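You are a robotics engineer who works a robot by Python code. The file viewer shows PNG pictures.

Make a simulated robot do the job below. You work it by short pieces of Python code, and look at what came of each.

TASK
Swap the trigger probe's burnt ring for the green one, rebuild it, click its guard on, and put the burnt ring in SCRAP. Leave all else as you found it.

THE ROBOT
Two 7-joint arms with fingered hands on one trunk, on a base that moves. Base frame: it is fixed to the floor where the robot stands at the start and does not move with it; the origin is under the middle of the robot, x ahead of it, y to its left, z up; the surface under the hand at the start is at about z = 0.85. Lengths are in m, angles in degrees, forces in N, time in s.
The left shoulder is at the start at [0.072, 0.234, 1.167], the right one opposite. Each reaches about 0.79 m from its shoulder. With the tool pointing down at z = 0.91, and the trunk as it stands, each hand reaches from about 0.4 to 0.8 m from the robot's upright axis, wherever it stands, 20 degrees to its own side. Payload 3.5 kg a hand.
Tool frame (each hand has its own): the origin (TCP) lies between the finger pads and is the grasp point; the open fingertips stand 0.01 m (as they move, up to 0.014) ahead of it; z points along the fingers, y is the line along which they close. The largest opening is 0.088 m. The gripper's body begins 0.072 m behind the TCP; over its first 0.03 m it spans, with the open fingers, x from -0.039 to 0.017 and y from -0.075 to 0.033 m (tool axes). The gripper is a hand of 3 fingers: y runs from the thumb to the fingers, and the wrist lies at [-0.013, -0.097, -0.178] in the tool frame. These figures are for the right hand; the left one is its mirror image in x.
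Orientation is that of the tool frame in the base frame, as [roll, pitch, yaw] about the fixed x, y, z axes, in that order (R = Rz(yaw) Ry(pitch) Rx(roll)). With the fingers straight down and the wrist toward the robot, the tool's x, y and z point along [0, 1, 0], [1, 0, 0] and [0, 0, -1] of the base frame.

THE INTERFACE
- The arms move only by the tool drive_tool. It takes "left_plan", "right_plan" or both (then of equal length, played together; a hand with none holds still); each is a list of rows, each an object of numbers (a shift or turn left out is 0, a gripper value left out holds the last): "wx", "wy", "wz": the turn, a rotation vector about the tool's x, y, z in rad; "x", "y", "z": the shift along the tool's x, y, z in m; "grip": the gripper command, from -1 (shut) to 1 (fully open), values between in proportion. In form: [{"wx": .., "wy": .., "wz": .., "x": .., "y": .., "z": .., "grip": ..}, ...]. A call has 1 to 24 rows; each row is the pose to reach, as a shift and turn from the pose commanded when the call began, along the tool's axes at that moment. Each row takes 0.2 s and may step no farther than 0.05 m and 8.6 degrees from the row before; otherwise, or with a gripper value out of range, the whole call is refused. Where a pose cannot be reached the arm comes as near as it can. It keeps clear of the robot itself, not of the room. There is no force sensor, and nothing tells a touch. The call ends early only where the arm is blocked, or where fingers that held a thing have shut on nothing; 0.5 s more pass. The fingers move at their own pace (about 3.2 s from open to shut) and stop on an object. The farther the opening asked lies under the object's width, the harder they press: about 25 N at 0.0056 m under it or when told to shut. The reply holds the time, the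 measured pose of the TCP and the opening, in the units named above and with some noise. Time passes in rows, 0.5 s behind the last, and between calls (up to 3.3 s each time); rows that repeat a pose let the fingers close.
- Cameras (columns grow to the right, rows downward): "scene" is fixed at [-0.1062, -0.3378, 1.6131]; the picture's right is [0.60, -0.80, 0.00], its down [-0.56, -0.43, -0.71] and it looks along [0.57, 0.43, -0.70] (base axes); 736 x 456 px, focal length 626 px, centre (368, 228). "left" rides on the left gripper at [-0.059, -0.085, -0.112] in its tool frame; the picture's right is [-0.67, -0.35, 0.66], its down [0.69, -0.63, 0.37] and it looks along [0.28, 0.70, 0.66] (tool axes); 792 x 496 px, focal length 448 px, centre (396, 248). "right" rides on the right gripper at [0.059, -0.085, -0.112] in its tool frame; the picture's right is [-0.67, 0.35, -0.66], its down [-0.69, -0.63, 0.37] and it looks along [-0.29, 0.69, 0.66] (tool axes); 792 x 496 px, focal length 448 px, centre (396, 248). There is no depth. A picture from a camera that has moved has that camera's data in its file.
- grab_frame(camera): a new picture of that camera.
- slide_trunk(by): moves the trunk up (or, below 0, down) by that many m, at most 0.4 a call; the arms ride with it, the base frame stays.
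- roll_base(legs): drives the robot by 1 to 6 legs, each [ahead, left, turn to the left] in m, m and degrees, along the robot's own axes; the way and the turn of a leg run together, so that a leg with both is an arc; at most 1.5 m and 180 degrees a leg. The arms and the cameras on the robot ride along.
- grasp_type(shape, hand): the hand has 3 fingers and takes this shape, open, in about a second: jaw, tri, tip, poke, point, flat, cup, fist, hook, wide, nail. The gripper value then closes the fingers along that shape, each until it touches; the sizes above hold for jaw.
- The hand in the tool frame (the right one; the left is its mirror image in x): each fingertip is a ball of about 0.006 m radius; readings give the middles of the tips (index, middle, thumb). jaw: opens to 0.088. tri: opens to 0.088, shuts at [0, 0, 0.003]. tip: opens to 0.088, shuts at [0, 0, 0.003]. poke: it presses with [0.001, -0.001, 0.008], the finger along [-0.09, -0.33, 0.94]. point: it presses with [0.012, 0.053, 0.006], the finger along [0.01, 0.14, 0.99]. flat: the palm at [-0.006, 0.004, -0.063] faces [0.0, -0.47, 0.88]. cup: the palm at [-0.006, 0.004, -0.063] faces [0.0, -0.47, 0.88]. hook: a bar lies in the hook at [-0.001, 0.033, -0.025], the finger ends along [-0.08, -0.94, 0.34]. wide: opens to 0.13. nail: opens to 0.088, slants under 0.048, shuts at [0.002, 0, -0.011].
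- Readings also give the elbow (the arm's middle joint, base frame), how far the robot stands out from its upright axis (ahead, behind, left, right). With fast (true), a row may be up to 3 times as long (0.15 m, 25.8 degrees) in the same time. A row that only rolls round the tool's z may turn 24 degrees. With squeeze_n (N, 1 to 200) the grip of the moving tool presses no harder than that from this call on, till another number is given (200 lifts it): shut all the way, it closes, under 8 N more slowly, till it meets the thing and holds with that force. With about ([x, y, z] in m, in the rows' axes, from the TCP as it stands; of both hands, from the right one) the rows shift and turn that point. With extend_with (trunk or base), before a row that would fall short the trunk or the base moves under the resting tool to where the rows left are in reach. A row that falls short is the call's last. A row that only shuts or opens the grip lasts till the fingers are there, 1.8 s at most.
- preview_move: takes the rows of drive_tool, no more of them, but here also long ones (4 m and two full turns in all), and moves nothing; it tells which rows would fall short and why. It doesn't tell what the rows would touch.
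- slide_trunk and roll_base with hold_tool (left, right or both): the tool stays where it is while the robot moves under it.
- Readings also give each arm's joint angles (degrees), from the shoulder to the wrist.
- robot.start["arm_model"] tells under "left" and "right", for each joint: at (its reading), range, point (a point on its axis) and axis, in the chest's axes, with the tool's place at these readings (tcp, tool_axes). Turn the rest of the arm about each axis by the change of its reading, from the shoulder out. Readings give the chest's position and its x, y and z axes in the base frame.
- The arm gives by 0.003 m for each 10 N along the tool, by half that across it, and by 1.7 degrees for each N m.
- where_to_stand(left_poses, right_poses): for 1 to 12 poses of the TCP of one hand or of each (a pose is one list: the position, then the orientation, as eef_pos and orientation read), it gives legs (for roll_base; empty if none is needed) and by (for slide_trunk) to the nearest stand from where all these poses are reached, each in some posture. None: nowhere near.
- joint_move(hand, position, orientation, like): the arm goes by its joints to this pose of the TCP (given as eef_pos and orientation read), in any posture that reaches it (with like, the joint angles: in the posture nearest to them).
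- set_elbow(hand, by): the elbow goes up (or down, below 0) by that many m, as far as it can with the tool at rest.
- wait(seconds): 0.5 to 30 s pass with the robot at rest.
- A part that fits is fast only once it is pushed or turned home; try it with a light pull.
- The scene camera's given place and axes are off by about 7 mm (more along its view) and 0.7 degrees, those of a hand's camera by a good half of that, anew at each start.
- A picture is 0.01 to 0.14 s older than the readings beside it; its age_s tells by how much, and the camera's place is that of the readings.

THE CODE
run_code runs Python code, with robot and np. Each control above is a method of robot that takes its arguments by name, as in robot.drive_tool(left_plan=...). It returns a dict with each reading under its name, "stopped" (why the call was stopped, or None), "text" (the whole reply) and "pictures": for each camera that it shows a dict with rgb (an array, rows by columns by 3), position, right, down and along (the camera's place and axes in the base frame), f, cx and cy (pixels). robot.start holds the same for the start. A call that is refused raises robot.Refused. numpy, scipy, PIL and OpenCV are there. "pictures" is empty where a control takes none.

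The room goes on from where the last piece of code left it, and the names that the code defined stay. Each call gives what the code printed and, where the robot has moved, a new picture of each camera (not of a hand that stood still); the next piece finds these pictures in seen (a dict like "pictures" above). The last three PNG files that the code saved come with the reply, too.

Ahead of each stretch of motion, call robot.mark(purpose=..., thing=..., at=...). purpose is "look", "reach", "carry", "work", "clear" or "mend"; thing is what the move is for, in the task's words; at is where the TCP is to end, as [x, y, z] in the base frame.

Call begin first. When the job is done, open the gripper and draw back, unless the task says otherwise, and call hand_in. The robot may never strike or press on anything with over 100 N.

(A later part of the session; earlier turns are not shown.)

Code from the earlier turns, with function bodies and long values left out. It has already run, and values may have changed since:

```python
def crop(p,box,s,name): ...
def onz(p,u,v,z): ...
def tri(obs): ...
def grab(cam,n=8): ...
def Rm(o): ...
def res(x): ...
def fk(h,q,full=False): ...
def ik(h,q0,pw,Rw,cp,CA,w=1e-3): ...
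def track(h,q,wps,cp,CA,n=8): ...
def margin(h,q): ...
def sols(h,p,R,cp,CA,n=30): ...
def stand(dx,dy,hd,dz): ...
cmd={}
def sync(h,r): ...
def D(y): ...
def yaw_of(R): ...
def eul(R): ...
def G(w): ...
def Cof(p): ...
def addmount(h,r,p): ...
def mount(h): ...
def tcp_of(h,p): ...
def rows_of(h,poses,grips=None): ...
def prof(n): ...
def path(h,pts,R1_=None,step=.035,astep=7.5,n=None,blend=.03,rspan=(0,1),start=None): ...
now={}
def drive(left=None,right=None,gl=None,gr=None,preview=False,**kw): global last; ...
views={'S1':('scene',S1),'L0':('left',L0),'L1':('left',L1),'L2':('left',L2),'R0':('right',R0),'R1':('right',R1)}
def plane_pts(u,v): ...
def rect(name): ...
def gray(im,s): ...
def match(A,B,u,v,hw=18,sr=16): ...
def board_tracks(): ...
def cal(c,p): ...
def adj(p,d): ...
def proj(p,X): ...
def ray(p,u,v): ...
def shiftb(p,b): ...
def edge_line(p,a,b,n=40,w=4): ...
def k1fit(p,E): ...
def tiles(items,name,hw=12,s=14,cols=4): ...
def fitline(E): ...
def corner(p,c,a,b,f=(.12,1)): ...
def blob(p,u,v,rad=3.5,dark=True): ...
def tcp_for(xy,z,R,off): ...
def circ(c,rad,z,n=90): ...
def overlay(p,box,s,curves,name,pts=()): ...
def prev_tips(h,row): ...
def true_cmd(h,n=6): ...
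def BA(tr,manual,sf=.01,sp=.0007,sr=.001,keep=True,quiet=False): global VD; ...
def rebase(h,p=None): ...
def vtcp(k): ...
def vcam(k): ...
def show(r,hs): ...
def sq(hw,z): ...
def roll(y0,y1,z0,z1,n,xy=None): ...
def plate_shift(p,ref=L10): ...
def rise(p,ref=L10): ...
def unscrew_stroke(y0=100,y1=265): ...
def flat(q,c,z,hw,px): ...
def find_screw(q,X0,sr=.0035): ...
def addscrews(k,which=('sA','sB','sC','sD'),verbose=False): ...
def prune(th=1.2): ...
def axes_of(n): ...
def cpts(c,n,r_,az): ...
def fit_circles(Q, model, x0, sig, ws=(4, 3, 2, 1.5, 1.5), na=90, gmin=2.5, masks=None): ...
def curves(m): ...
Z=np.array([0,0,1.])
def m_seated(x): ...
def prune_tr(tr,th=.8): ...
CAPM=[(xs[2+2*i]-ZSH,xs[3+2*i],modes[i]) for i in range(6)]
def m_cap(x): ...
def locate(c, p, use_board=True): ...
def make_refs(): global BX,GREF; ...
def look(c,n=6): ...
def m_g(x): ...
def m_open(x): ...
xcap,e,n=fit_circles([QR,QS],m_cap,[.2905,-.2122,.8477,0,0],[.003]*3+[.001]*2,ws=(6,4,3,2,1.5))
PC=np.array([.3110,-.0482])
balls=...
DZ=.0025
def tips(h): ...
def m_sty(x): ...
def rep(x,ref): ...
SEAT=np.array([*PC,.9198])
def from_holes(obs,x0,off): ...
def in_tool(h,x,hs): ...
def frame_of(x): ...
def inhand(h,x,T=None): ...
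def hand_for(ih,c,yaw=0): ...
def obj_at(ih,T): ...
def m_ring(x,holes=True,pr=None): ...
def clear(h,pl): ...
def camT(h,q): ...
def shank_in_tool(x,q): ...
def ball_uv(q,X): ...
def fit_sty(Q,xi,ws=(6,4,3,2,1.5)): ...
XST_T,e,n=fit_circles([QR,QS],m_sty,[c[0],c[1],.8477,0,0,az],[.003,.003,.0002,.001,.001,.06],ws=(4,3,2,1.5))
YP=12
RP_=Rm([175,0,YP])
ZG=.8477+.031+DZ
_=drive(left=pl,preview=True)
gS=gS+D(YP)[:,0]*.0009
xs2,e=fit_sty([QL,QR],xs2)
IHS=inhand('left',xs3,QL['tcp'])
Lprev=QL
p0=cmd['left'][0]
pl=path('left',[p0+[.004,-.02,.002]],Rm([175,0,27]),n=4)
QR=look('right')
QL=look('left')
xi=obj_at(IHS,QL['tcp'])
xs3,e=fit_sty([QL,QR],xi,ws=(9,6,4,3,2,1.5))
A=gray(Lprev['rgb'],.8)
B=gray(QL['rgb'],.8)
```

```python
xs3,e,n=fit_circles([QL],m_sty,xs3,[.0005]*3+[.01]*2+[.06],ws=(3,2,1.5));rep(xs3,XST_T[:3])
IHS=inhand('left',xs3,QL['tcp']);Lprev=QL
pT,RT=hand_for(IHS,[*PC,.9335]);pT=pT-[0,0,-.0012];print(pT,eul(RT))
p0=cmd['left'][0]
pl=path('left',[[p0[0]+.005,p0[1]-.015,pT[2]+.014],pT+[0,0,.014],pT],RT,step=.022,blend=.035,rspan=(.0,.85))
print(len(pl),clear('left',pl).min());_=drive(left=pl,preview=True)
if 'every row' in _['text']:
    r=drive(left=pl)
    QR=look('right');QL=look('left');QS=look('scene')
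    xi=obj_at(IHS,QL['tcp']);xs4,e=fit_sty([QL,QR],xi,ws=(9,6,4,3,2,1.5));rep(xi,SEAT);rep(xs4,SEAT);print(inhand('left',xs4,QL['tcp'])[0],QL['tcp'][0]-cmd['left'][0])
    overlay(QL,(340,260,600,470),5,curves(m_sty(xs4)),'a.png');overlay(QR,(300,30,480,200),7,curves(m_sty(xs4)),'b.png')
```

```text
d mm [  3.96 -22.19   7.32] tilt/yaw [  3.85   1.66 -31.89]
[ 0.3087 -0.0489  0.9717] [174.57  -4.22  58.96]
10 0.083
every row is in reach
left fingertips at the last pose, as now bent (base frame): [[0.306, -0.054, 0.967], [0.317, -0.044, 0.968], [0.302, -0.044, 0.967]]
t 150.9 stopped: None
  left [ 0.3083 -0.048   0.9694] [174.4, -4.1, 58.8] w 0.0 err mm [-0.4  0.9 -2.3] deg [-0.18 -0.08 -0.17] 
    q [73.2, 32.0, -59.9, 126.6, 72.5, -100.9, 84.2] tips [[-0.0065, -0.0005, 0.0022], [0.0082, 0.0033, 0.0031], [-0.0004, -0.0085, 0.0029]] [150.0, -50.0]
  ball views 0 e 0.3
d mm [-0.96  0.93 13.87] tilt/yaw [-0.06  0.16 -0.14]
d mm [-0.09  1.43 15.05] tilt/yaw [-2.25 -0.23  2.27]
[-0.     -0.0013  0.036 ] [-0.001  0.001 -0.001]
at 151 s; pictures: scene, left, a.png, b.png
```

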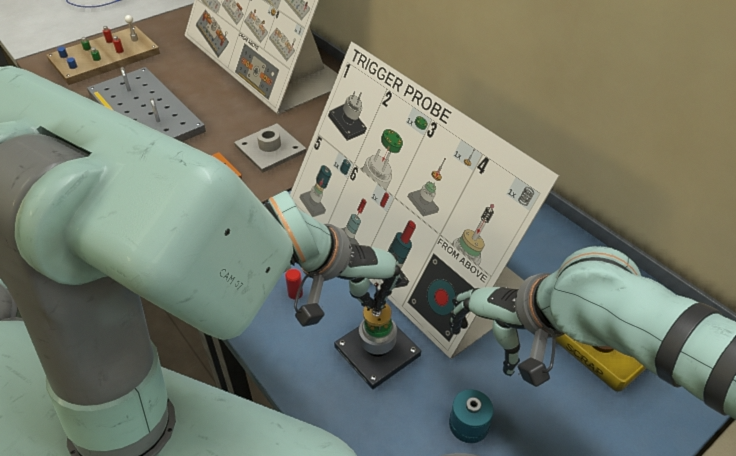

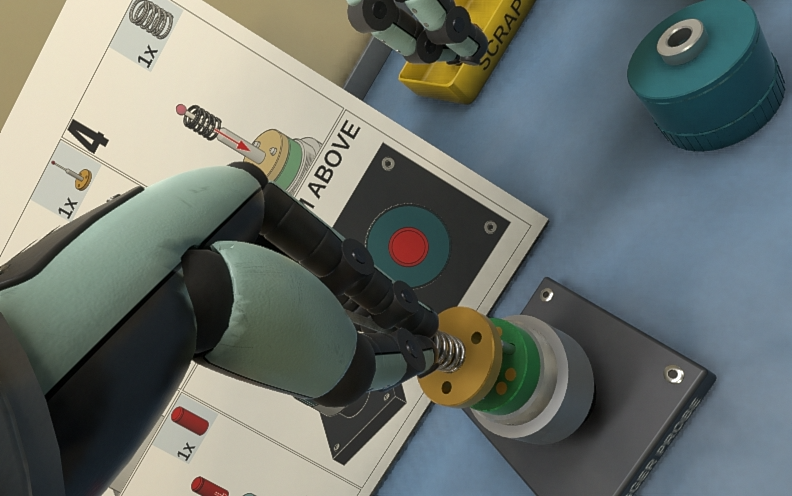

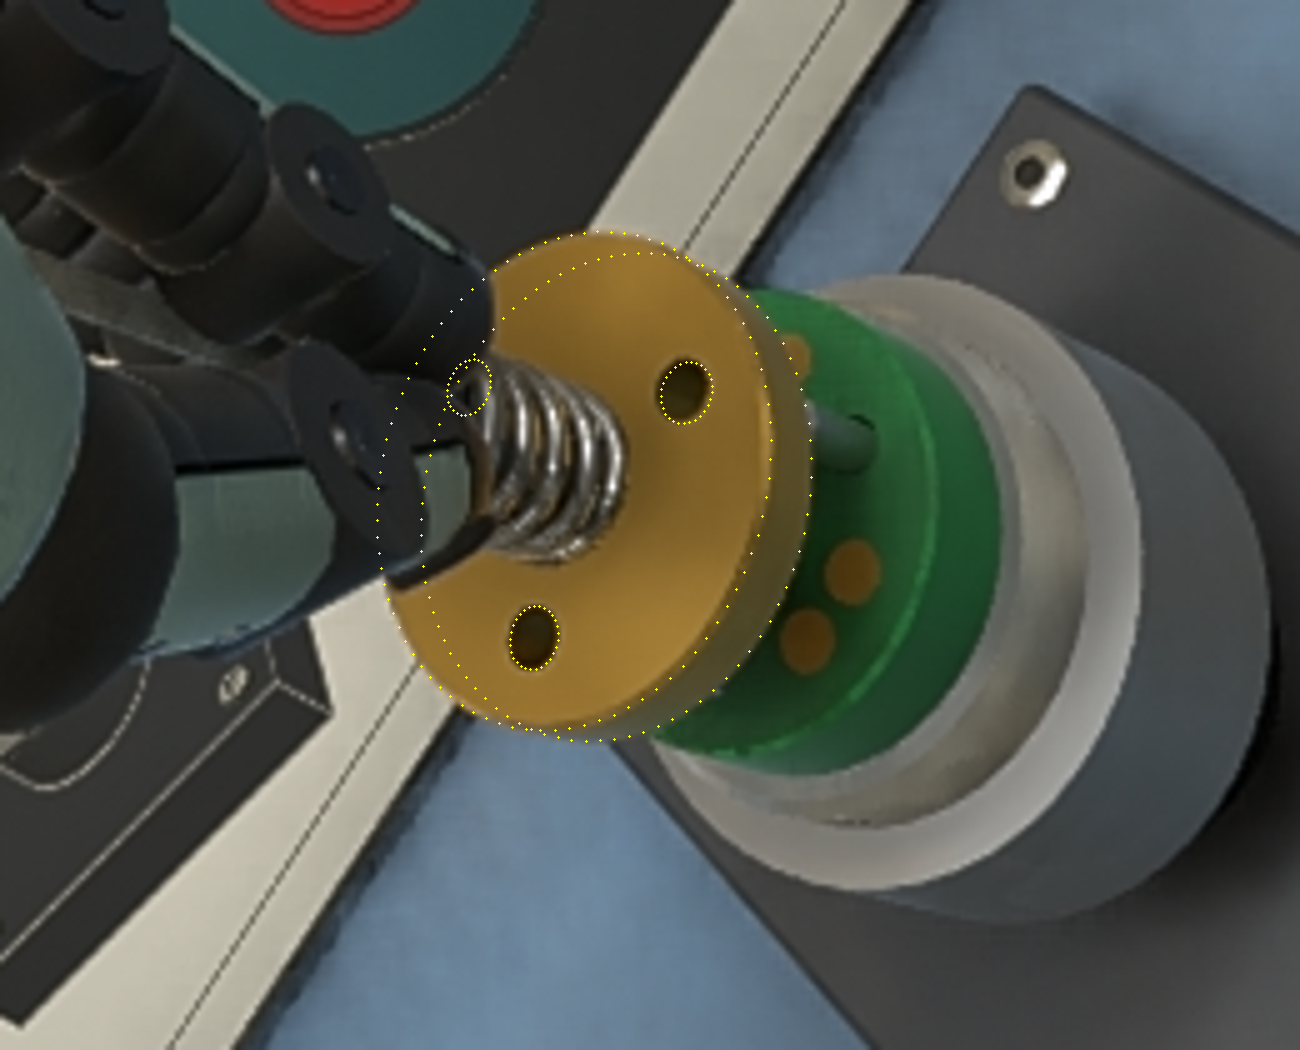

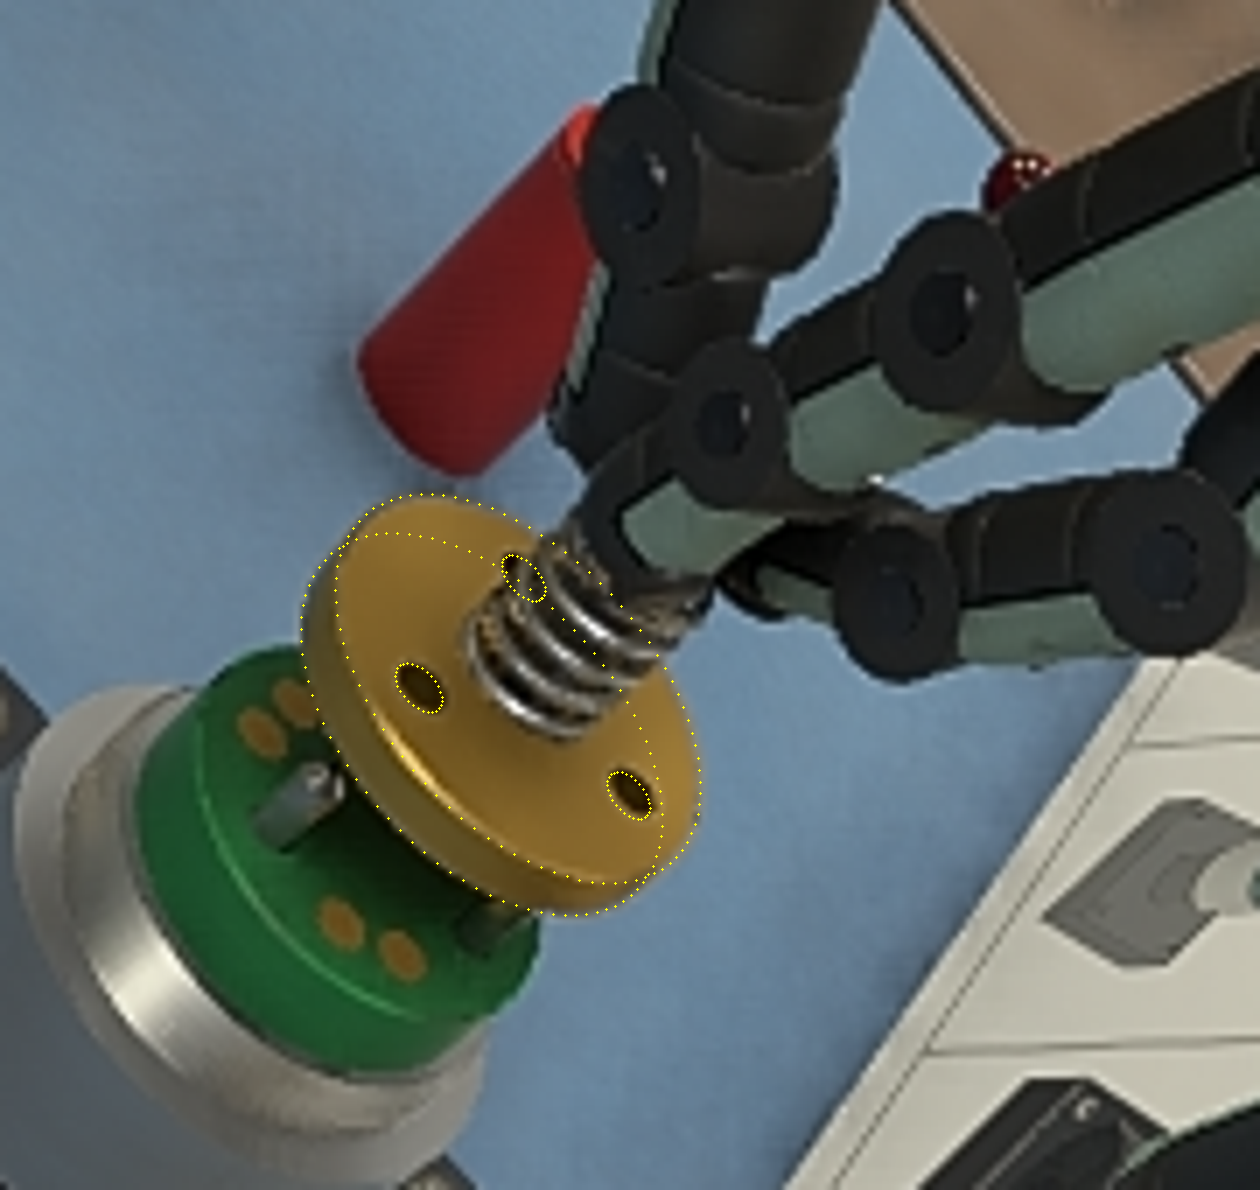

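```python
def servo_target(h,x,q,c,k=.75,yaw=0):
    Tm=camT(h,q);p=cmd[h][0]*k+Tm[0]*(1-k);p[2]=cmd[h][0][2]
    return hand_for(inhand(h,x,(p,cmd[h][1])),c,yaw)
IHS=inhand('left',xs4,QL['tcp'])
pT,RT=servo_target('left',xs4,QL,[*PC,.9298])
r=drive(left=path('left',[pT],RT,n=2))
QR=look('right');QL=look('left')
xi=obj_at(IHS,QL['tcp']);xs5,e=fit_sty([QL,QR],xi);rep(xs5,SEAT)
if e<.45 and np.linalg.norm(xs5[:2]-PC)<.0014 and abs(xs5[5])<.07:
    IHS=inhand('left',xs5,QL['tcp']);p0=cmd['left'][0]-np.r_[xs5[:2]-PC,0]*.8;dz=xs5[2]-SEAT[2]
    RT=Rm([0,0,-np.degrees(xs5[5])])@RT
    r=drive(left=[(p0-[0,0,dz*t],RT) for t in(.1,.28,.5,.75,.95)])
    QR=look('right');QL=look('left')
    xi=obj_at(IHS,QL['tcp']);xs5,e=fit_sty([QL,QR],xi);rep(xs5,SEAT)
overlay(QL,(340,260,600,470),5,curves(m_sty(xs5)),'a.png');crop(QR,(300,40,480,210),7,'b.png')
```

```text
t 152.2 stopped: None
  left [ 0.3088 -0.0487  0.9655] [176.2, -2.7, 56.8] w 0.0 err mm [-1.2  1.2 -1.2] deg [-0.23 -0.06  0.21] 
    q [72.6, 32.3, -59.3, 124.8, 74.2, -98.0, 80.0] tips [[-0.0061, -0.0007, 0.0029], [0.0078, 0.0052, 0.0018], [0.0001, -0.0076, 0.0024]] [140.0, -60.0]
  ball views 0 e 0.28
d mm [-0.36 -0.51  9.83] tilt/yaw [1.35 0.14 4.88]
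at 152 s; pictures: scene, left, a.png, b.png
```

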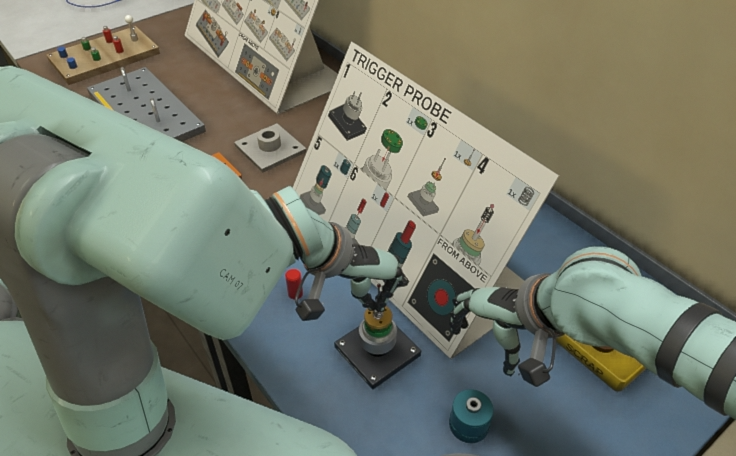

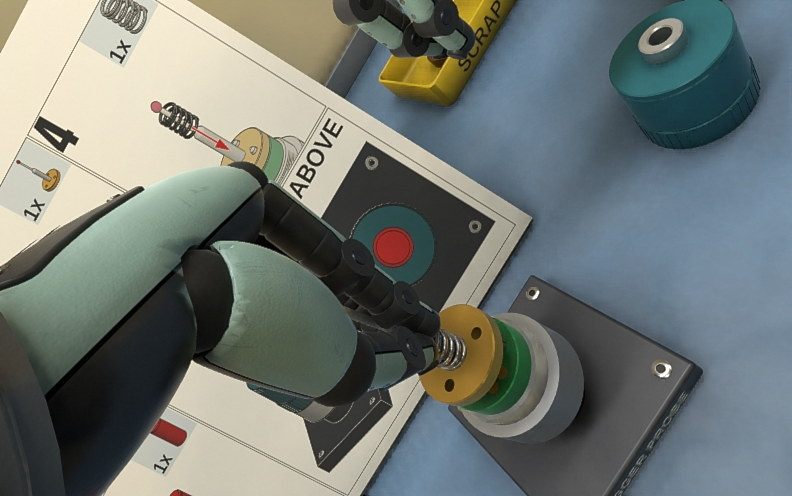

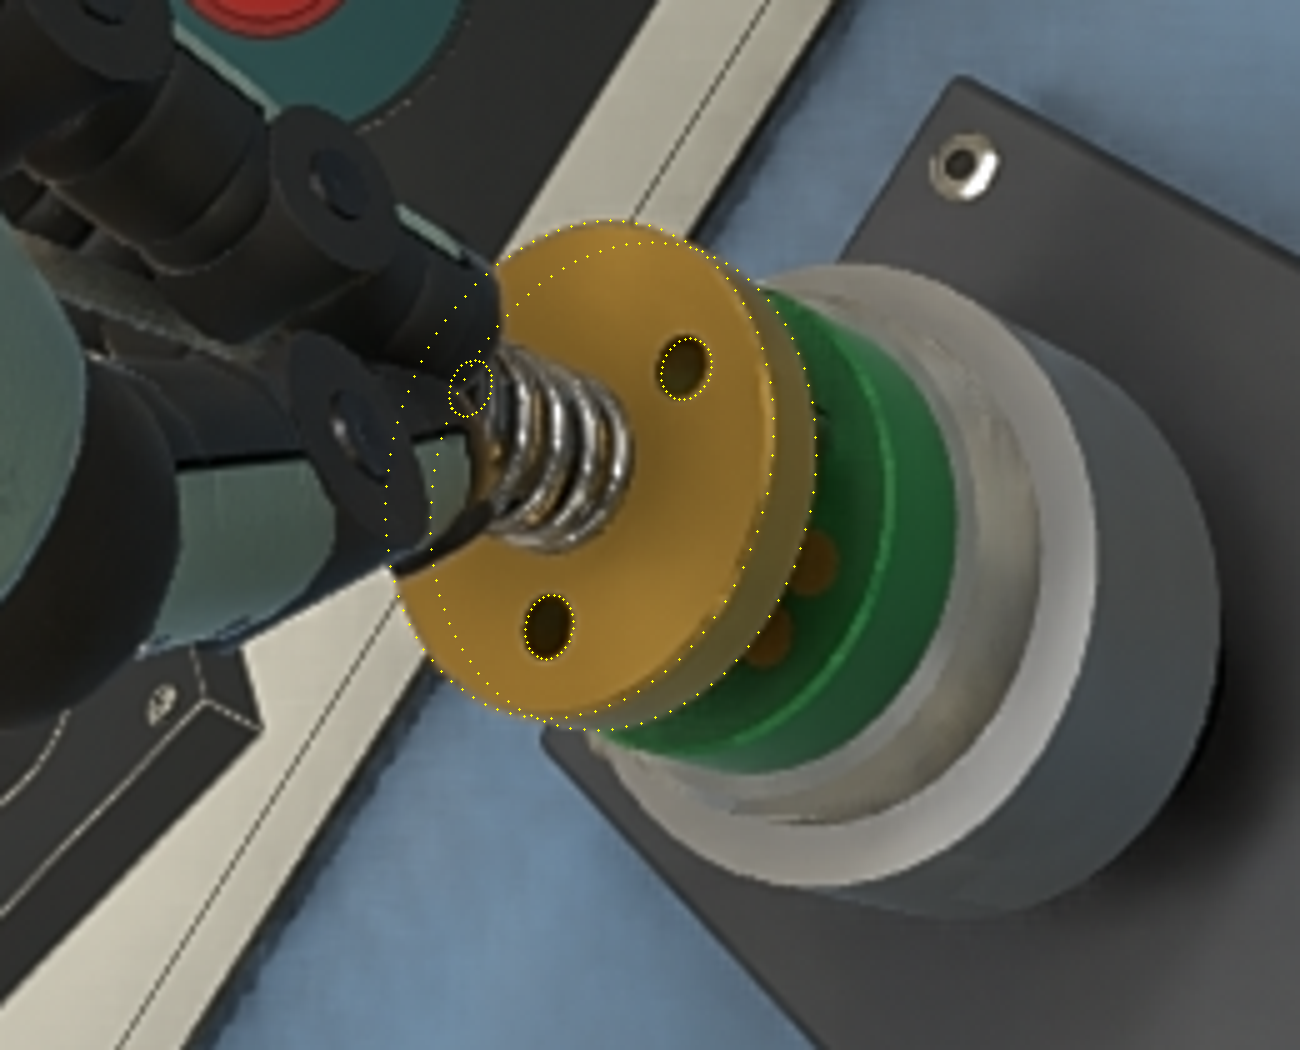

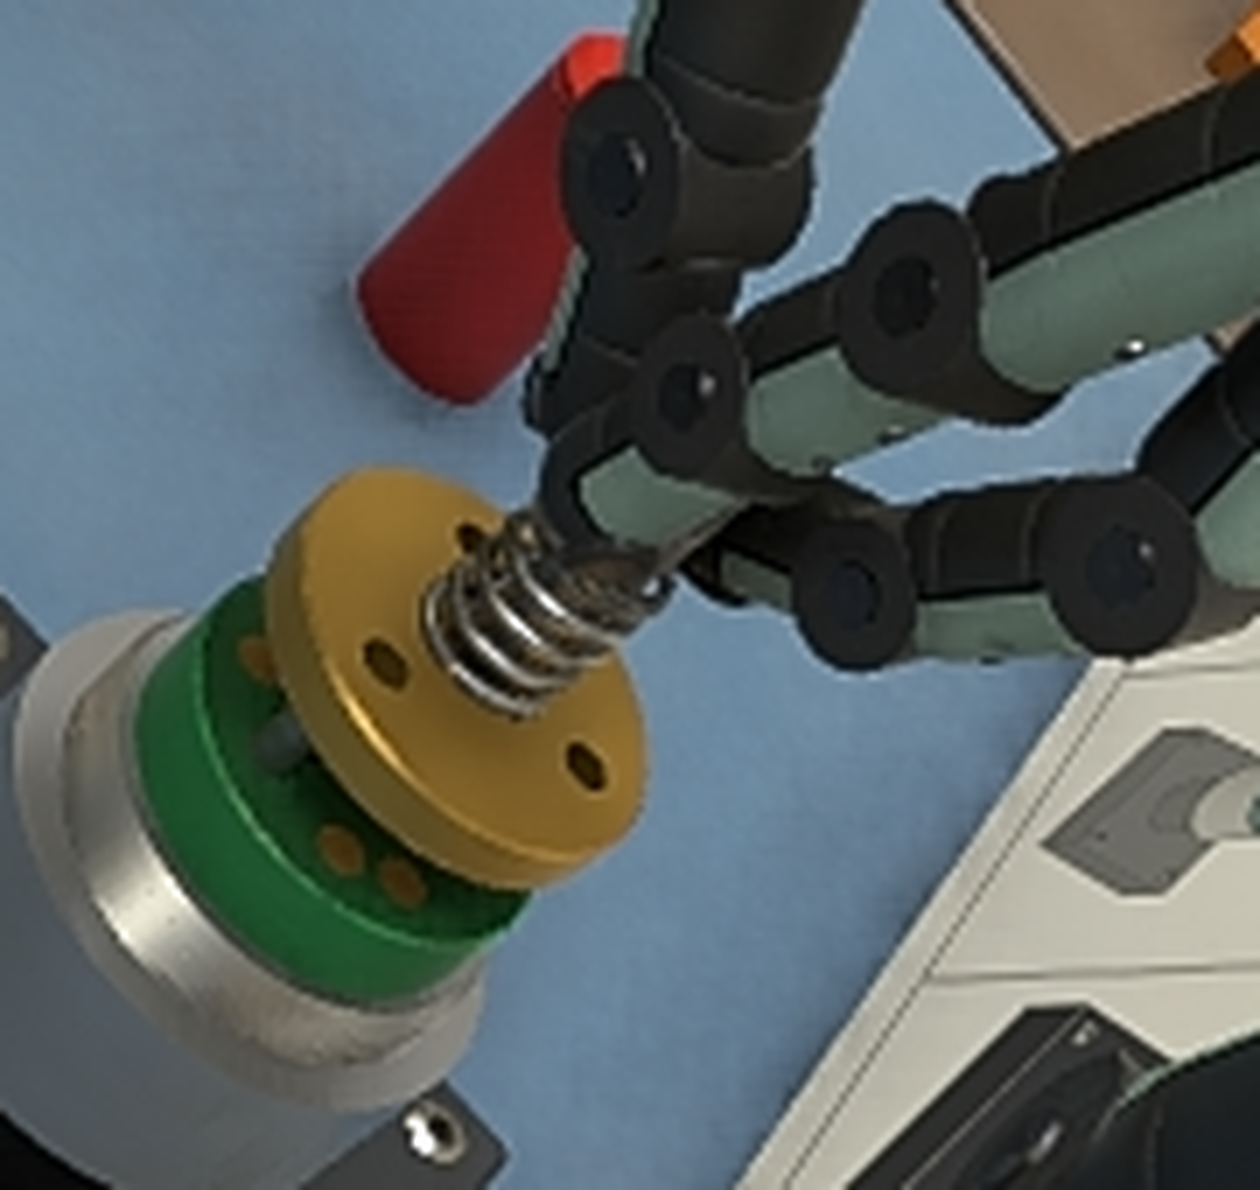

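```python
IHS=inhand('left',xs5,QL['tcp']);dz=xs5[2]-SEAT[2]
Rz=Rm([0,0,-5.3]);RT=Rz@cmd['left'][1];p0=xs5[:3]+Rz@(cmd['left'][0]-xs5[:3])+[.0003,.0005,0]
r=drive(left=[(p0-[0,0,dz*t],RT) for t in(.1,.35,.65,.97)])
QR=look('right');QL=look('left')
xi=obj_at(IHS,QL['tcp']);xs6,e=fit_sty([QL,QR],xi);rep(xs6,SEAT);print(in_tool('left',xs6,[0,.0315,.066]))
overlay(QL,(340,260,600,470),5,curves(m_sty(xs6)),'a.png');crop(QR,(300,40,480,210),7,'b.png')
```

```text
t 153.4 stopped: None
  left [ 0.3104 -0.0491  0.9555] [176.4, -2.7, 51.2] w 0.0 err mm [ 0.2  0.2 -1.7] deg [-0.11  0.11 -0.08] 
    q [70.7, 32.9, -58.8, 123.7, 73.9, -92.8, 70.7] tips [[-0.0061, -0.0007, 0.0029], [0.0078, 0.0052, 0.0018], [0.0001, -0.0076, 0.0024]] [140.0, -60.0]
  ball views 0 e 0.31
d mm [-0.25 -0.7   1.01] tilt/yaw [ 1.64 -0.25 -1.26]
[array([-1.1, -1.9, 32.1]), array([0.8, 0.9, 0.8]), array([  2.9,   3.9, -33.5])]
at 153 s; pictures: scene, left, a.png, b.png
```

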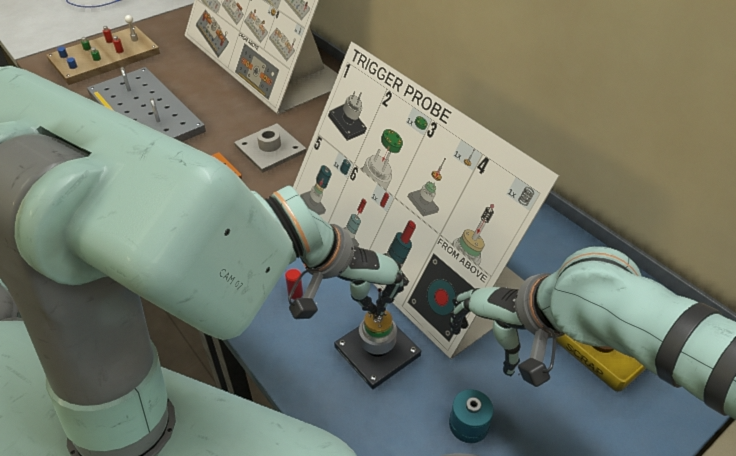

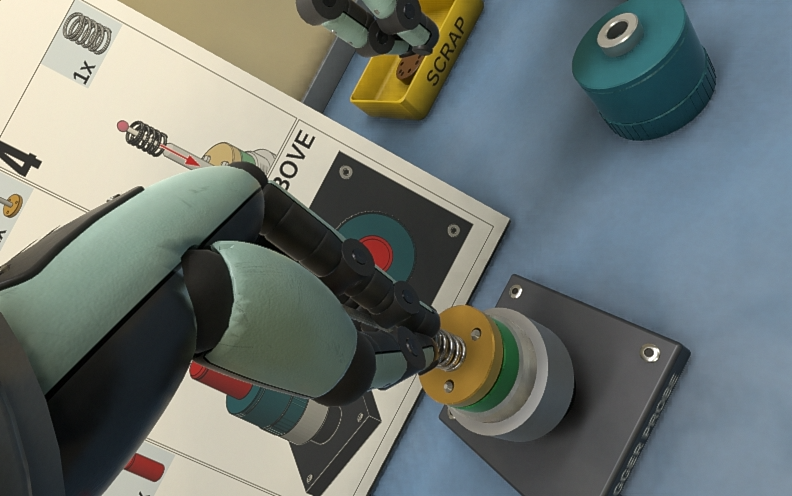

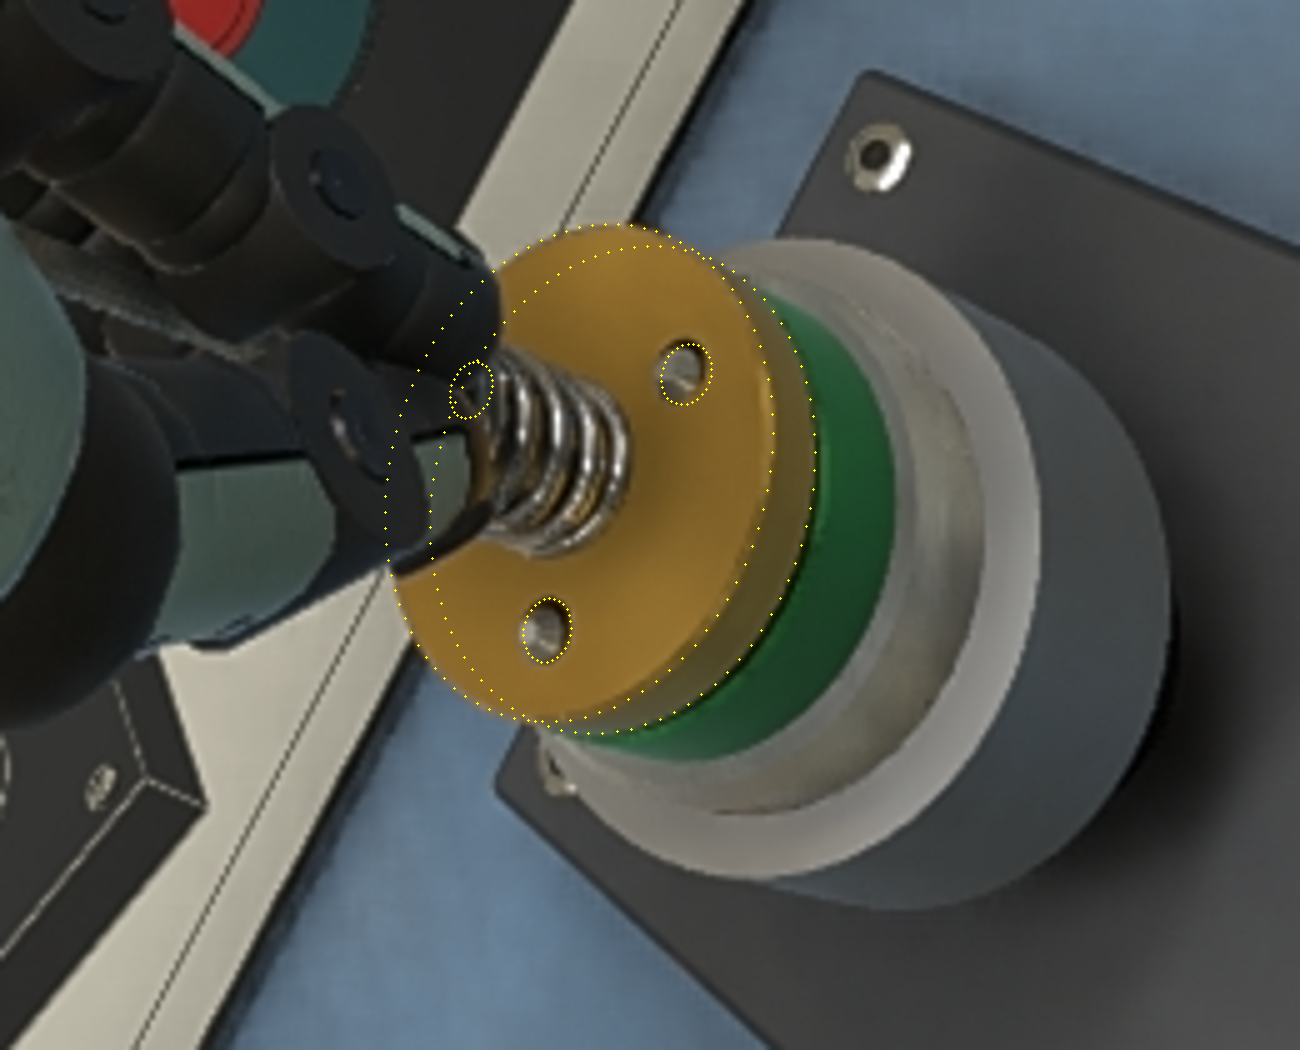

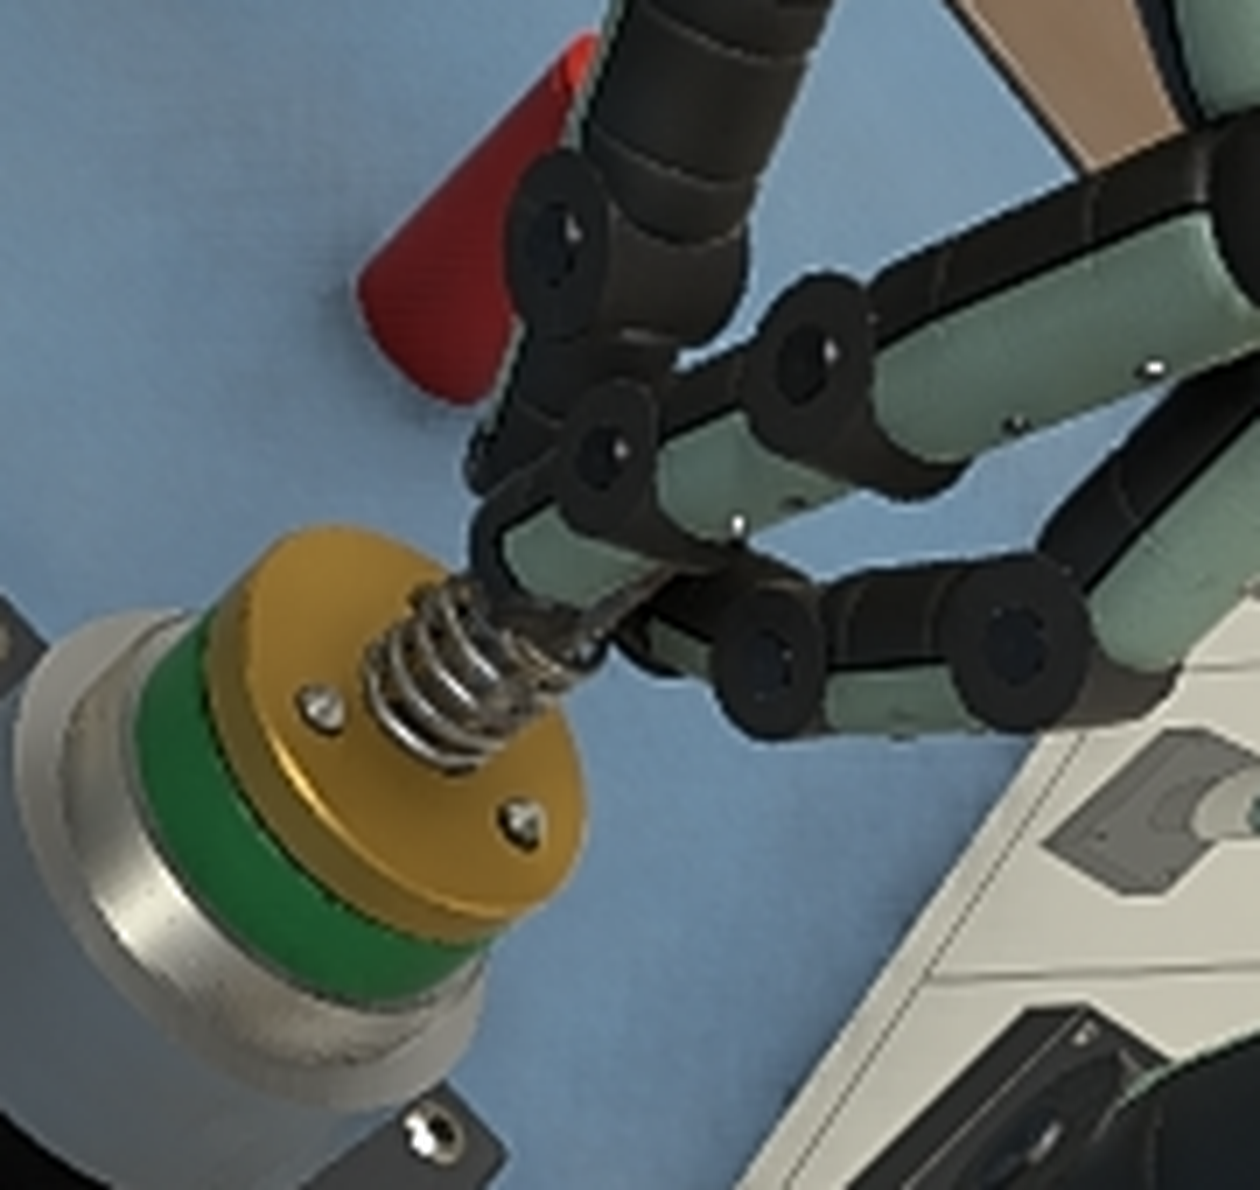

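```python
p0=cmd['left'][0]-[0,0,.001];RT=cmd['left'][1]
robot.mark(purpose='clear',thing='stylus with its spring',at=[.325,.115,.995])
r=drive(left=[(p0,RT)]*2,gl=[None,G(.045)])
QR=look('right');QL=look('left')
xs6,e=fit_sty([QL,QR],np.r_[SEAT,0,0,0]);rep(xs6,SEAT)
LW=np.array([.325,.115,.995]);RW_=D(14)
t,C=mount('left');q=dict(QL);q['position']=LW+RW_@t;q['right'],q['down'],q['along']=(RW_@C).T;print([proj(q,[*PC,z]) for z in(.87,.9,.95,1.0,1.04)])
if abs(xs6[2]-SEAT[2])<.001 and r['left_gripper_width']>.035:
    pl=path('left',[p0+[0,0,.07],[.32,.07,1.025],LW],RW_,step=.03,blend=.025,rspan=(.25,1))
    _=drive(left=pl,preview=True)
    if 'every row' in _['text']:
        r=drive(left=pl)
        QR=look('right');QL=look('left')
        xs6,e=fit_sty([QL,QR],np.r_[SEAT,0,0,0]);rep(xs6,SEAT)
crop(QR,(280,50,460,220),7,'b.png')
```

```text
t 155.1 stopped: None
  left [ 0.3085 -0.0485  0.955 ] [176.4, -2.7, 51.2] w 0.0438 err mm [-1.7  0.8 -1.2] deg [-0.11  0.11 -0.08] 
    q [70.5, 32.8, -58.9, 123.7, 73.7, -92.8, 70.7] tips [[-0.0068, 0.0291, 0.0044], [0.0071, 0.0273, 0.0029], [-0.0007, -0.0286, 0.0025]] [140.0, -60.0]
  ball views 0 e 0.32
d mm [ 0.43  0.19 -0.16] tilt/yaw [ 0.01 -0.19  0.63]
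[array([489.2828, 163.8886]), array([466.4121, 142.2688]), array([420.8838,  99.2308]), array([362.7616,  44.2879]), array([303.2479, -11.9704])]
every row is in reach
left fingertips at the last pose, as now bent (base frame): [[0.325, 0.086, 0.99], [0.338, 0.091, 0.991], [0.318, 0.144, 0.991]]
t 158.2 stopped: None
  left [0.3249 0.1148 0.9947] [179.9, 0.2, 14.2] w 0.0441 err mm [-0.1 -0.2 -0.3] deg [-0.15  0.17  0.2 ] 
    q [62.0, 51.8, -36.8, 107.3, 125.0, -94.3, -1.8] tips [[-0.0068, 0.0291, 0.0044], [0.0071, 0.0273, 0.0029], [-0.0007, -0.0286, 0.0025]] [60.0, -180.0]
  ball views 1 e 0.32
d mm [ 0.44 -0.05 -0.08] tilt/yaw [-0.01  0.25  0.73]
at 158 s; pictures: scene, left, b.png
```

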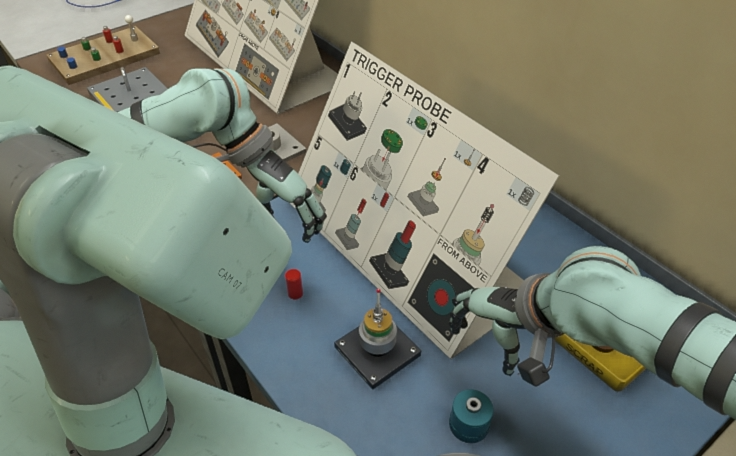

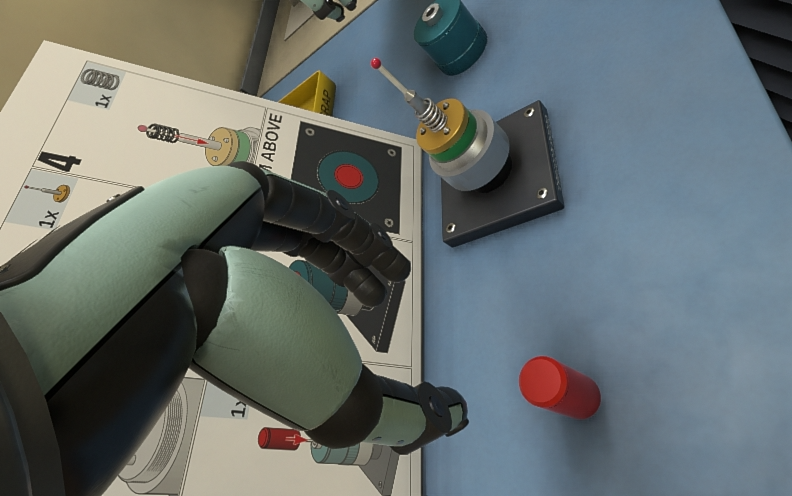

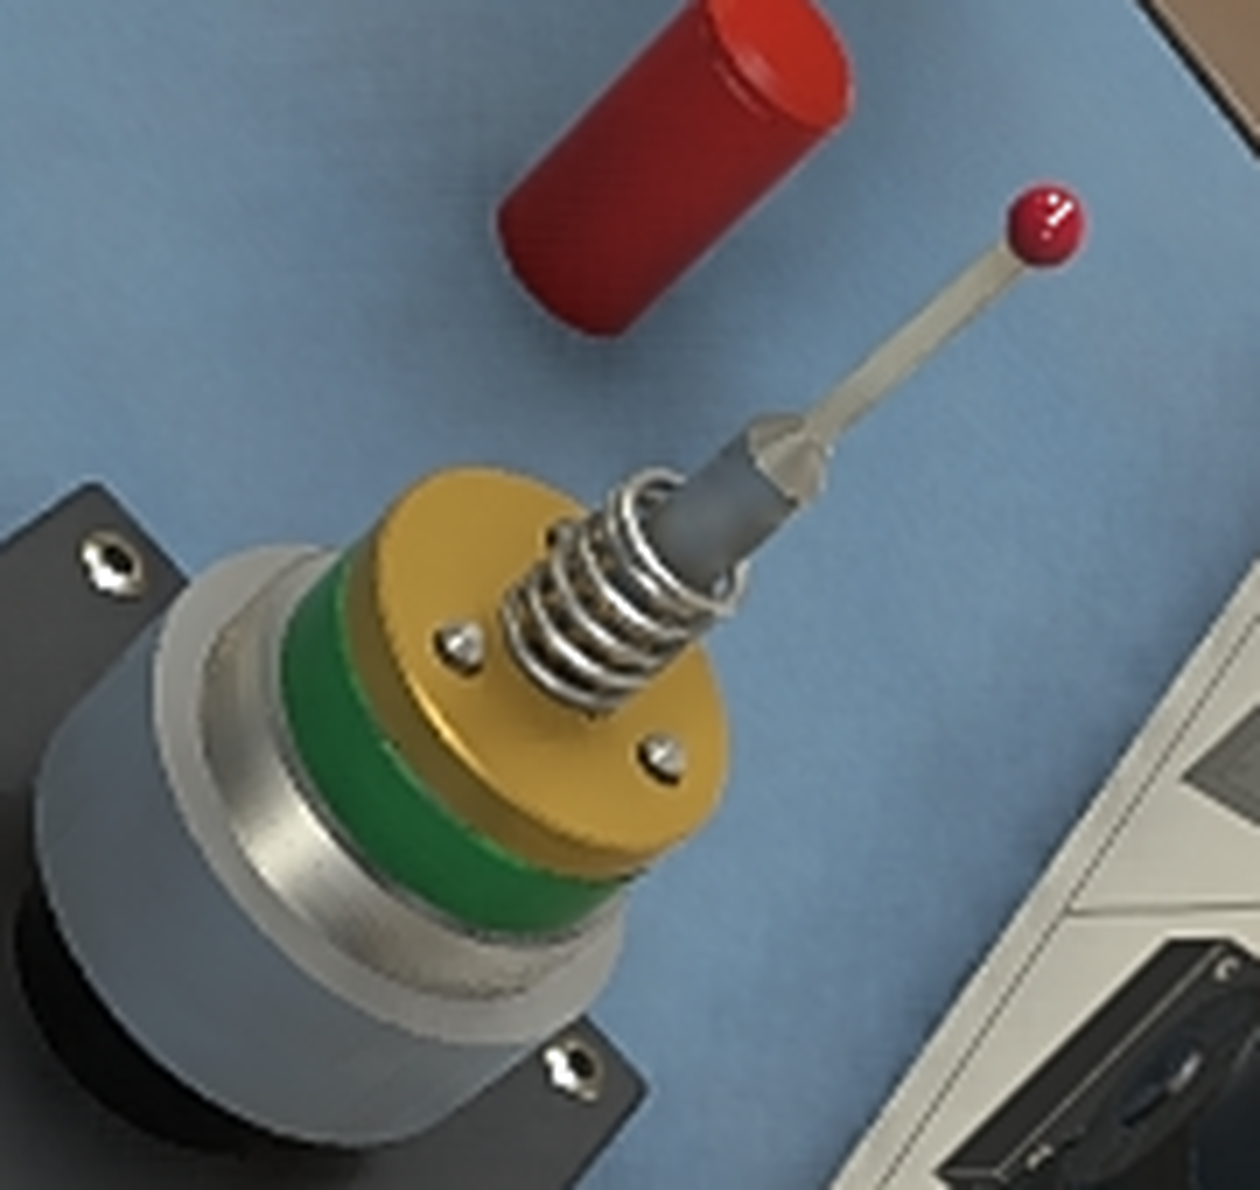

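```python
XSTY=xs6;QLopen=QL;views['L22']=('left',QL['raw'])
xcap,e,n=fit_circles([QR,QL,look('scene')],m_cap,xcap,[.003]*3+[.001]*2,ws=(4,3,2,1.5));print('cap',xcap,e)
YC=190;OFFC=(-.0012,-.0013)
gC=tcp_for(xcap[:2],.8845,D(YC),OFFC)
robot.mark(purpose='reach',thing='cap',at=list(gC))
pl=path('right',[gC+[0,0,.05],gC],D(YC),step=.022,rspan=(0,.7));_=drive(right=pl,preview=True)
if 'every row' in _['text']:
    r=drive(right=pl+[pl[-1]],gr=[None]*len(pl)+[-1],squeeze_n=200)
    QR=look('right');QL=look('left');QS=look('scene')
    xc,e,n=fit_circles([QR,QL,QS],m_cap,xcap,[.003]*3+[.02]*2,ws=(4,3,2,1.5));rep(xc,xcap[:3]);print(in_tool('right',xc,[0,.054]))
    pT=tcp_for(PC,1.038,D(225),OFFC)
    pl=path('right',[gC+[0,0,.165],pT+[0,0,.012],pT],D(225),step=.035,blend=.06,rspan=(.2,.95))
    _=drive(right=pl+roll(225,250,1.03,.945,6),preview=True);print(clear('right',pl).min(),[np.round(p,3) for p,R in pl])
```

```text
cap [ 0.2918 -0.2116  0.8473 -0.0014  0.0004] 0.4206580419173255
every row is in reach
right fingertips at the last pose, as now bent (base frame): [[0.279, -0.173, 0.881], [0.293, -0.171, 0.881], [0.298, -0.25, 0.882]]
t 162.5 stopped: None
  right [ 0.2902 -0.2103  0.8845] [179.7, -0.4, -170.0] w 0.0373 err mm [-0.2  0.3  0. ] deg [ 0.23  0.45 -0.  ] 
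    q [64.0, 89.3, -77.8, 132.4, 114.1, -41.1, -30.7] tips [[0.0052, 0.0262, 0.003], [-0.0091, 0.026, 0.0027], [0.0014, -0.029, 0.0025]] [20.0, -220.0]
d mm [ 0.65 -0.79  0.25] tilt/yaw [ 0.31 -0.19]
[array([-2.1, -2.7, 34.4]), array([ -2. ,  -2.6, -19.6])]
every row is in reach
right fingertips at the last pose, as now bent (base frame): [[0.286, -0.044, 0.943], [0.29, -0.031, 0.943], [0.339, -0.059, 0.943]]
0.082 [array([ 0.29 , -0.211,  0.896]), array([ 0.29 , -0.211,  0.924]), array([ 0.29 , -0.211,  0.958]), array([ 0.29 , -0.21 ,  0.991]), array([ 0.291, -0.204,  1.023]), array([ 0.294, -0.179,  1.045]), array([ 0.298, -0.147,  1.05 ]), array([ 0.302, -0.114,  1.05 ]), array([ 0.305, -0.081,  1.049]), array([ 0.309, -0.053,  1.047]), array([ 0.309, -0.048,  1.038])]
at 163 s; pictures: scene, right
```

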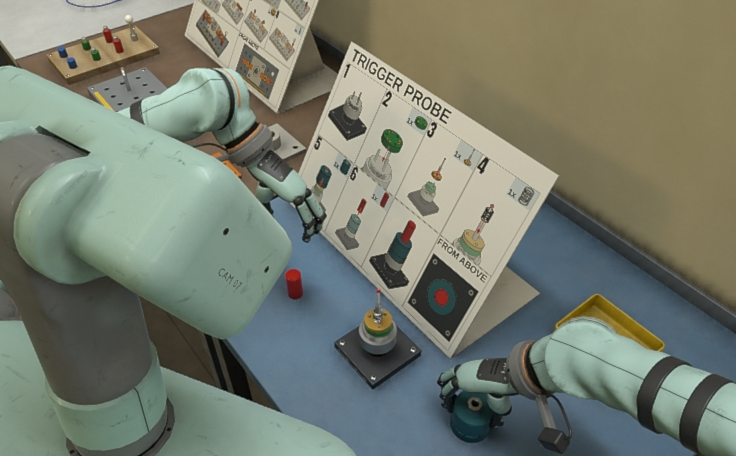

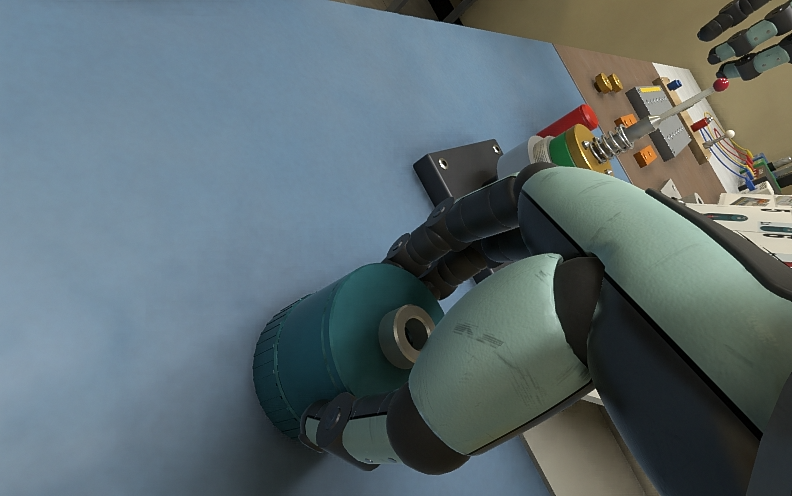

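```python
import inspect
print(len(pl))
for p,R in pl: print(np.round(p,4), round(yaw_of(R),1))
print(cmd['right'], xc)
```

```text
11
[ 0.2904 -0.2106  0.8962] -170.0
[ 0.2904 -0.2106  0.9245] -170.0
[ 0.2904 -0.2106  0.9578] -168.4
[ 0.2904 -0.2105  0.9911] -163.4
[ 0.2912 -0.2035  1.0234] -158.5
[ 0.294  -0.1794  1.045 ] -153.5
[ 0.2978 -0.1468  1.0497] -148.6
[ 0.3016 -0.1137  1.0498] -143.6
[ 0.3055 -0.0807  1.0495] -138.6
[ 0.3087 -0.0527  1.0468] -135.0
[ 0.3092 -0.0481  1.038 ] -135.0
(array([ 0.2904, -0.2106,  0.8845]), array([[-0.9848, -0.1736, -0.    ],
       [-0.1736,  0.9848,  0.    ],
       [ 0.    ,  0.    , -1.    ]])) [ 0.2925 -0.2124  0.8476  0.0054 -0.0033]
at 163 s; pictures: none, as the robot has not moved
```

```python
robot.mark(purpose='carry',thing='probe cap',at=[0.309,-0.048,0.942])
r=drive(right=pl)
QL=look('left');QR=look('right');QS=look('scene')
x0=np.r_[now['right'][0]+now['right'][1]@np.array([-.0021,-.0027,.0344])-[0,0,DZ],0,0]
res=fit_circles([QL,QR],m_cap,x0,[.003]*3+[.06]*2,ws=(8,6,4,3,2,1.5))
xc2=res[0] if isinstance(res,tuple) else res
rep(xc2,np.r_[PC,1.0]);print(in_tool('right',xc2,[0,.047]))
print(CAPM)
def box(q,X,w,h):
    u,v=proj(q,np.array(X)).ravel();return (int(u-w),int(v-h),int(u+w),int(v+h))
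overlay(QL,box(QL,np.r_[PC,.99],130,100),4,curves(m_cap(xc2)),'a.png')
overlay(QR,box(QR,np.r_[PC,1.0],180,150),3,curves(m_cap(xc2)),'b.png')
```

```text
t 165.2 stopped: None
  right [ 0.3103 -0.0498  1.039 ] [179.8, 0.0, -134.9] w 0.0376 err mm [ 1.1 -1.7  1. ] deg [0.14 0.14 0.1 ] 
    q [93.8, 56.9, -70.5, 106.9, 151.0, -80.7, -32.2] tips [[0.0052, 0.0262, 0.003], [-0.0091, 0.026, 0.0027], [0.0014, -0.029, 0.0025]] [200.0, -30.0]
d mm [ 2.31 -0.79  1.27] tilt/yaw [ 0.16 -0.02]
[array([-2.7, -1.7, 35.2]), array([ -2.8,  -1.6, -11.8])]
[(np.float64(0.054426501891161494), np.float64(0.0050038238248319), 'all'), (np.float64(0.05413864669172008), np.float64(0.008972623150774609), 'all'), (np.float64(0.046937310717757086), np.float64(0.02500156616899525), 'all'), (np.float64(0.04719078903376428), np.float64(0.008936597274831655), 'front'), (np.float64(0.017332524635705893), np.float64(0.026587366233822397), 'front'), (np.float64(0.0), np.float64(0.02587088241920708), 'front')]
at 165 s; pictures: scene, right, a.png, b.png
```

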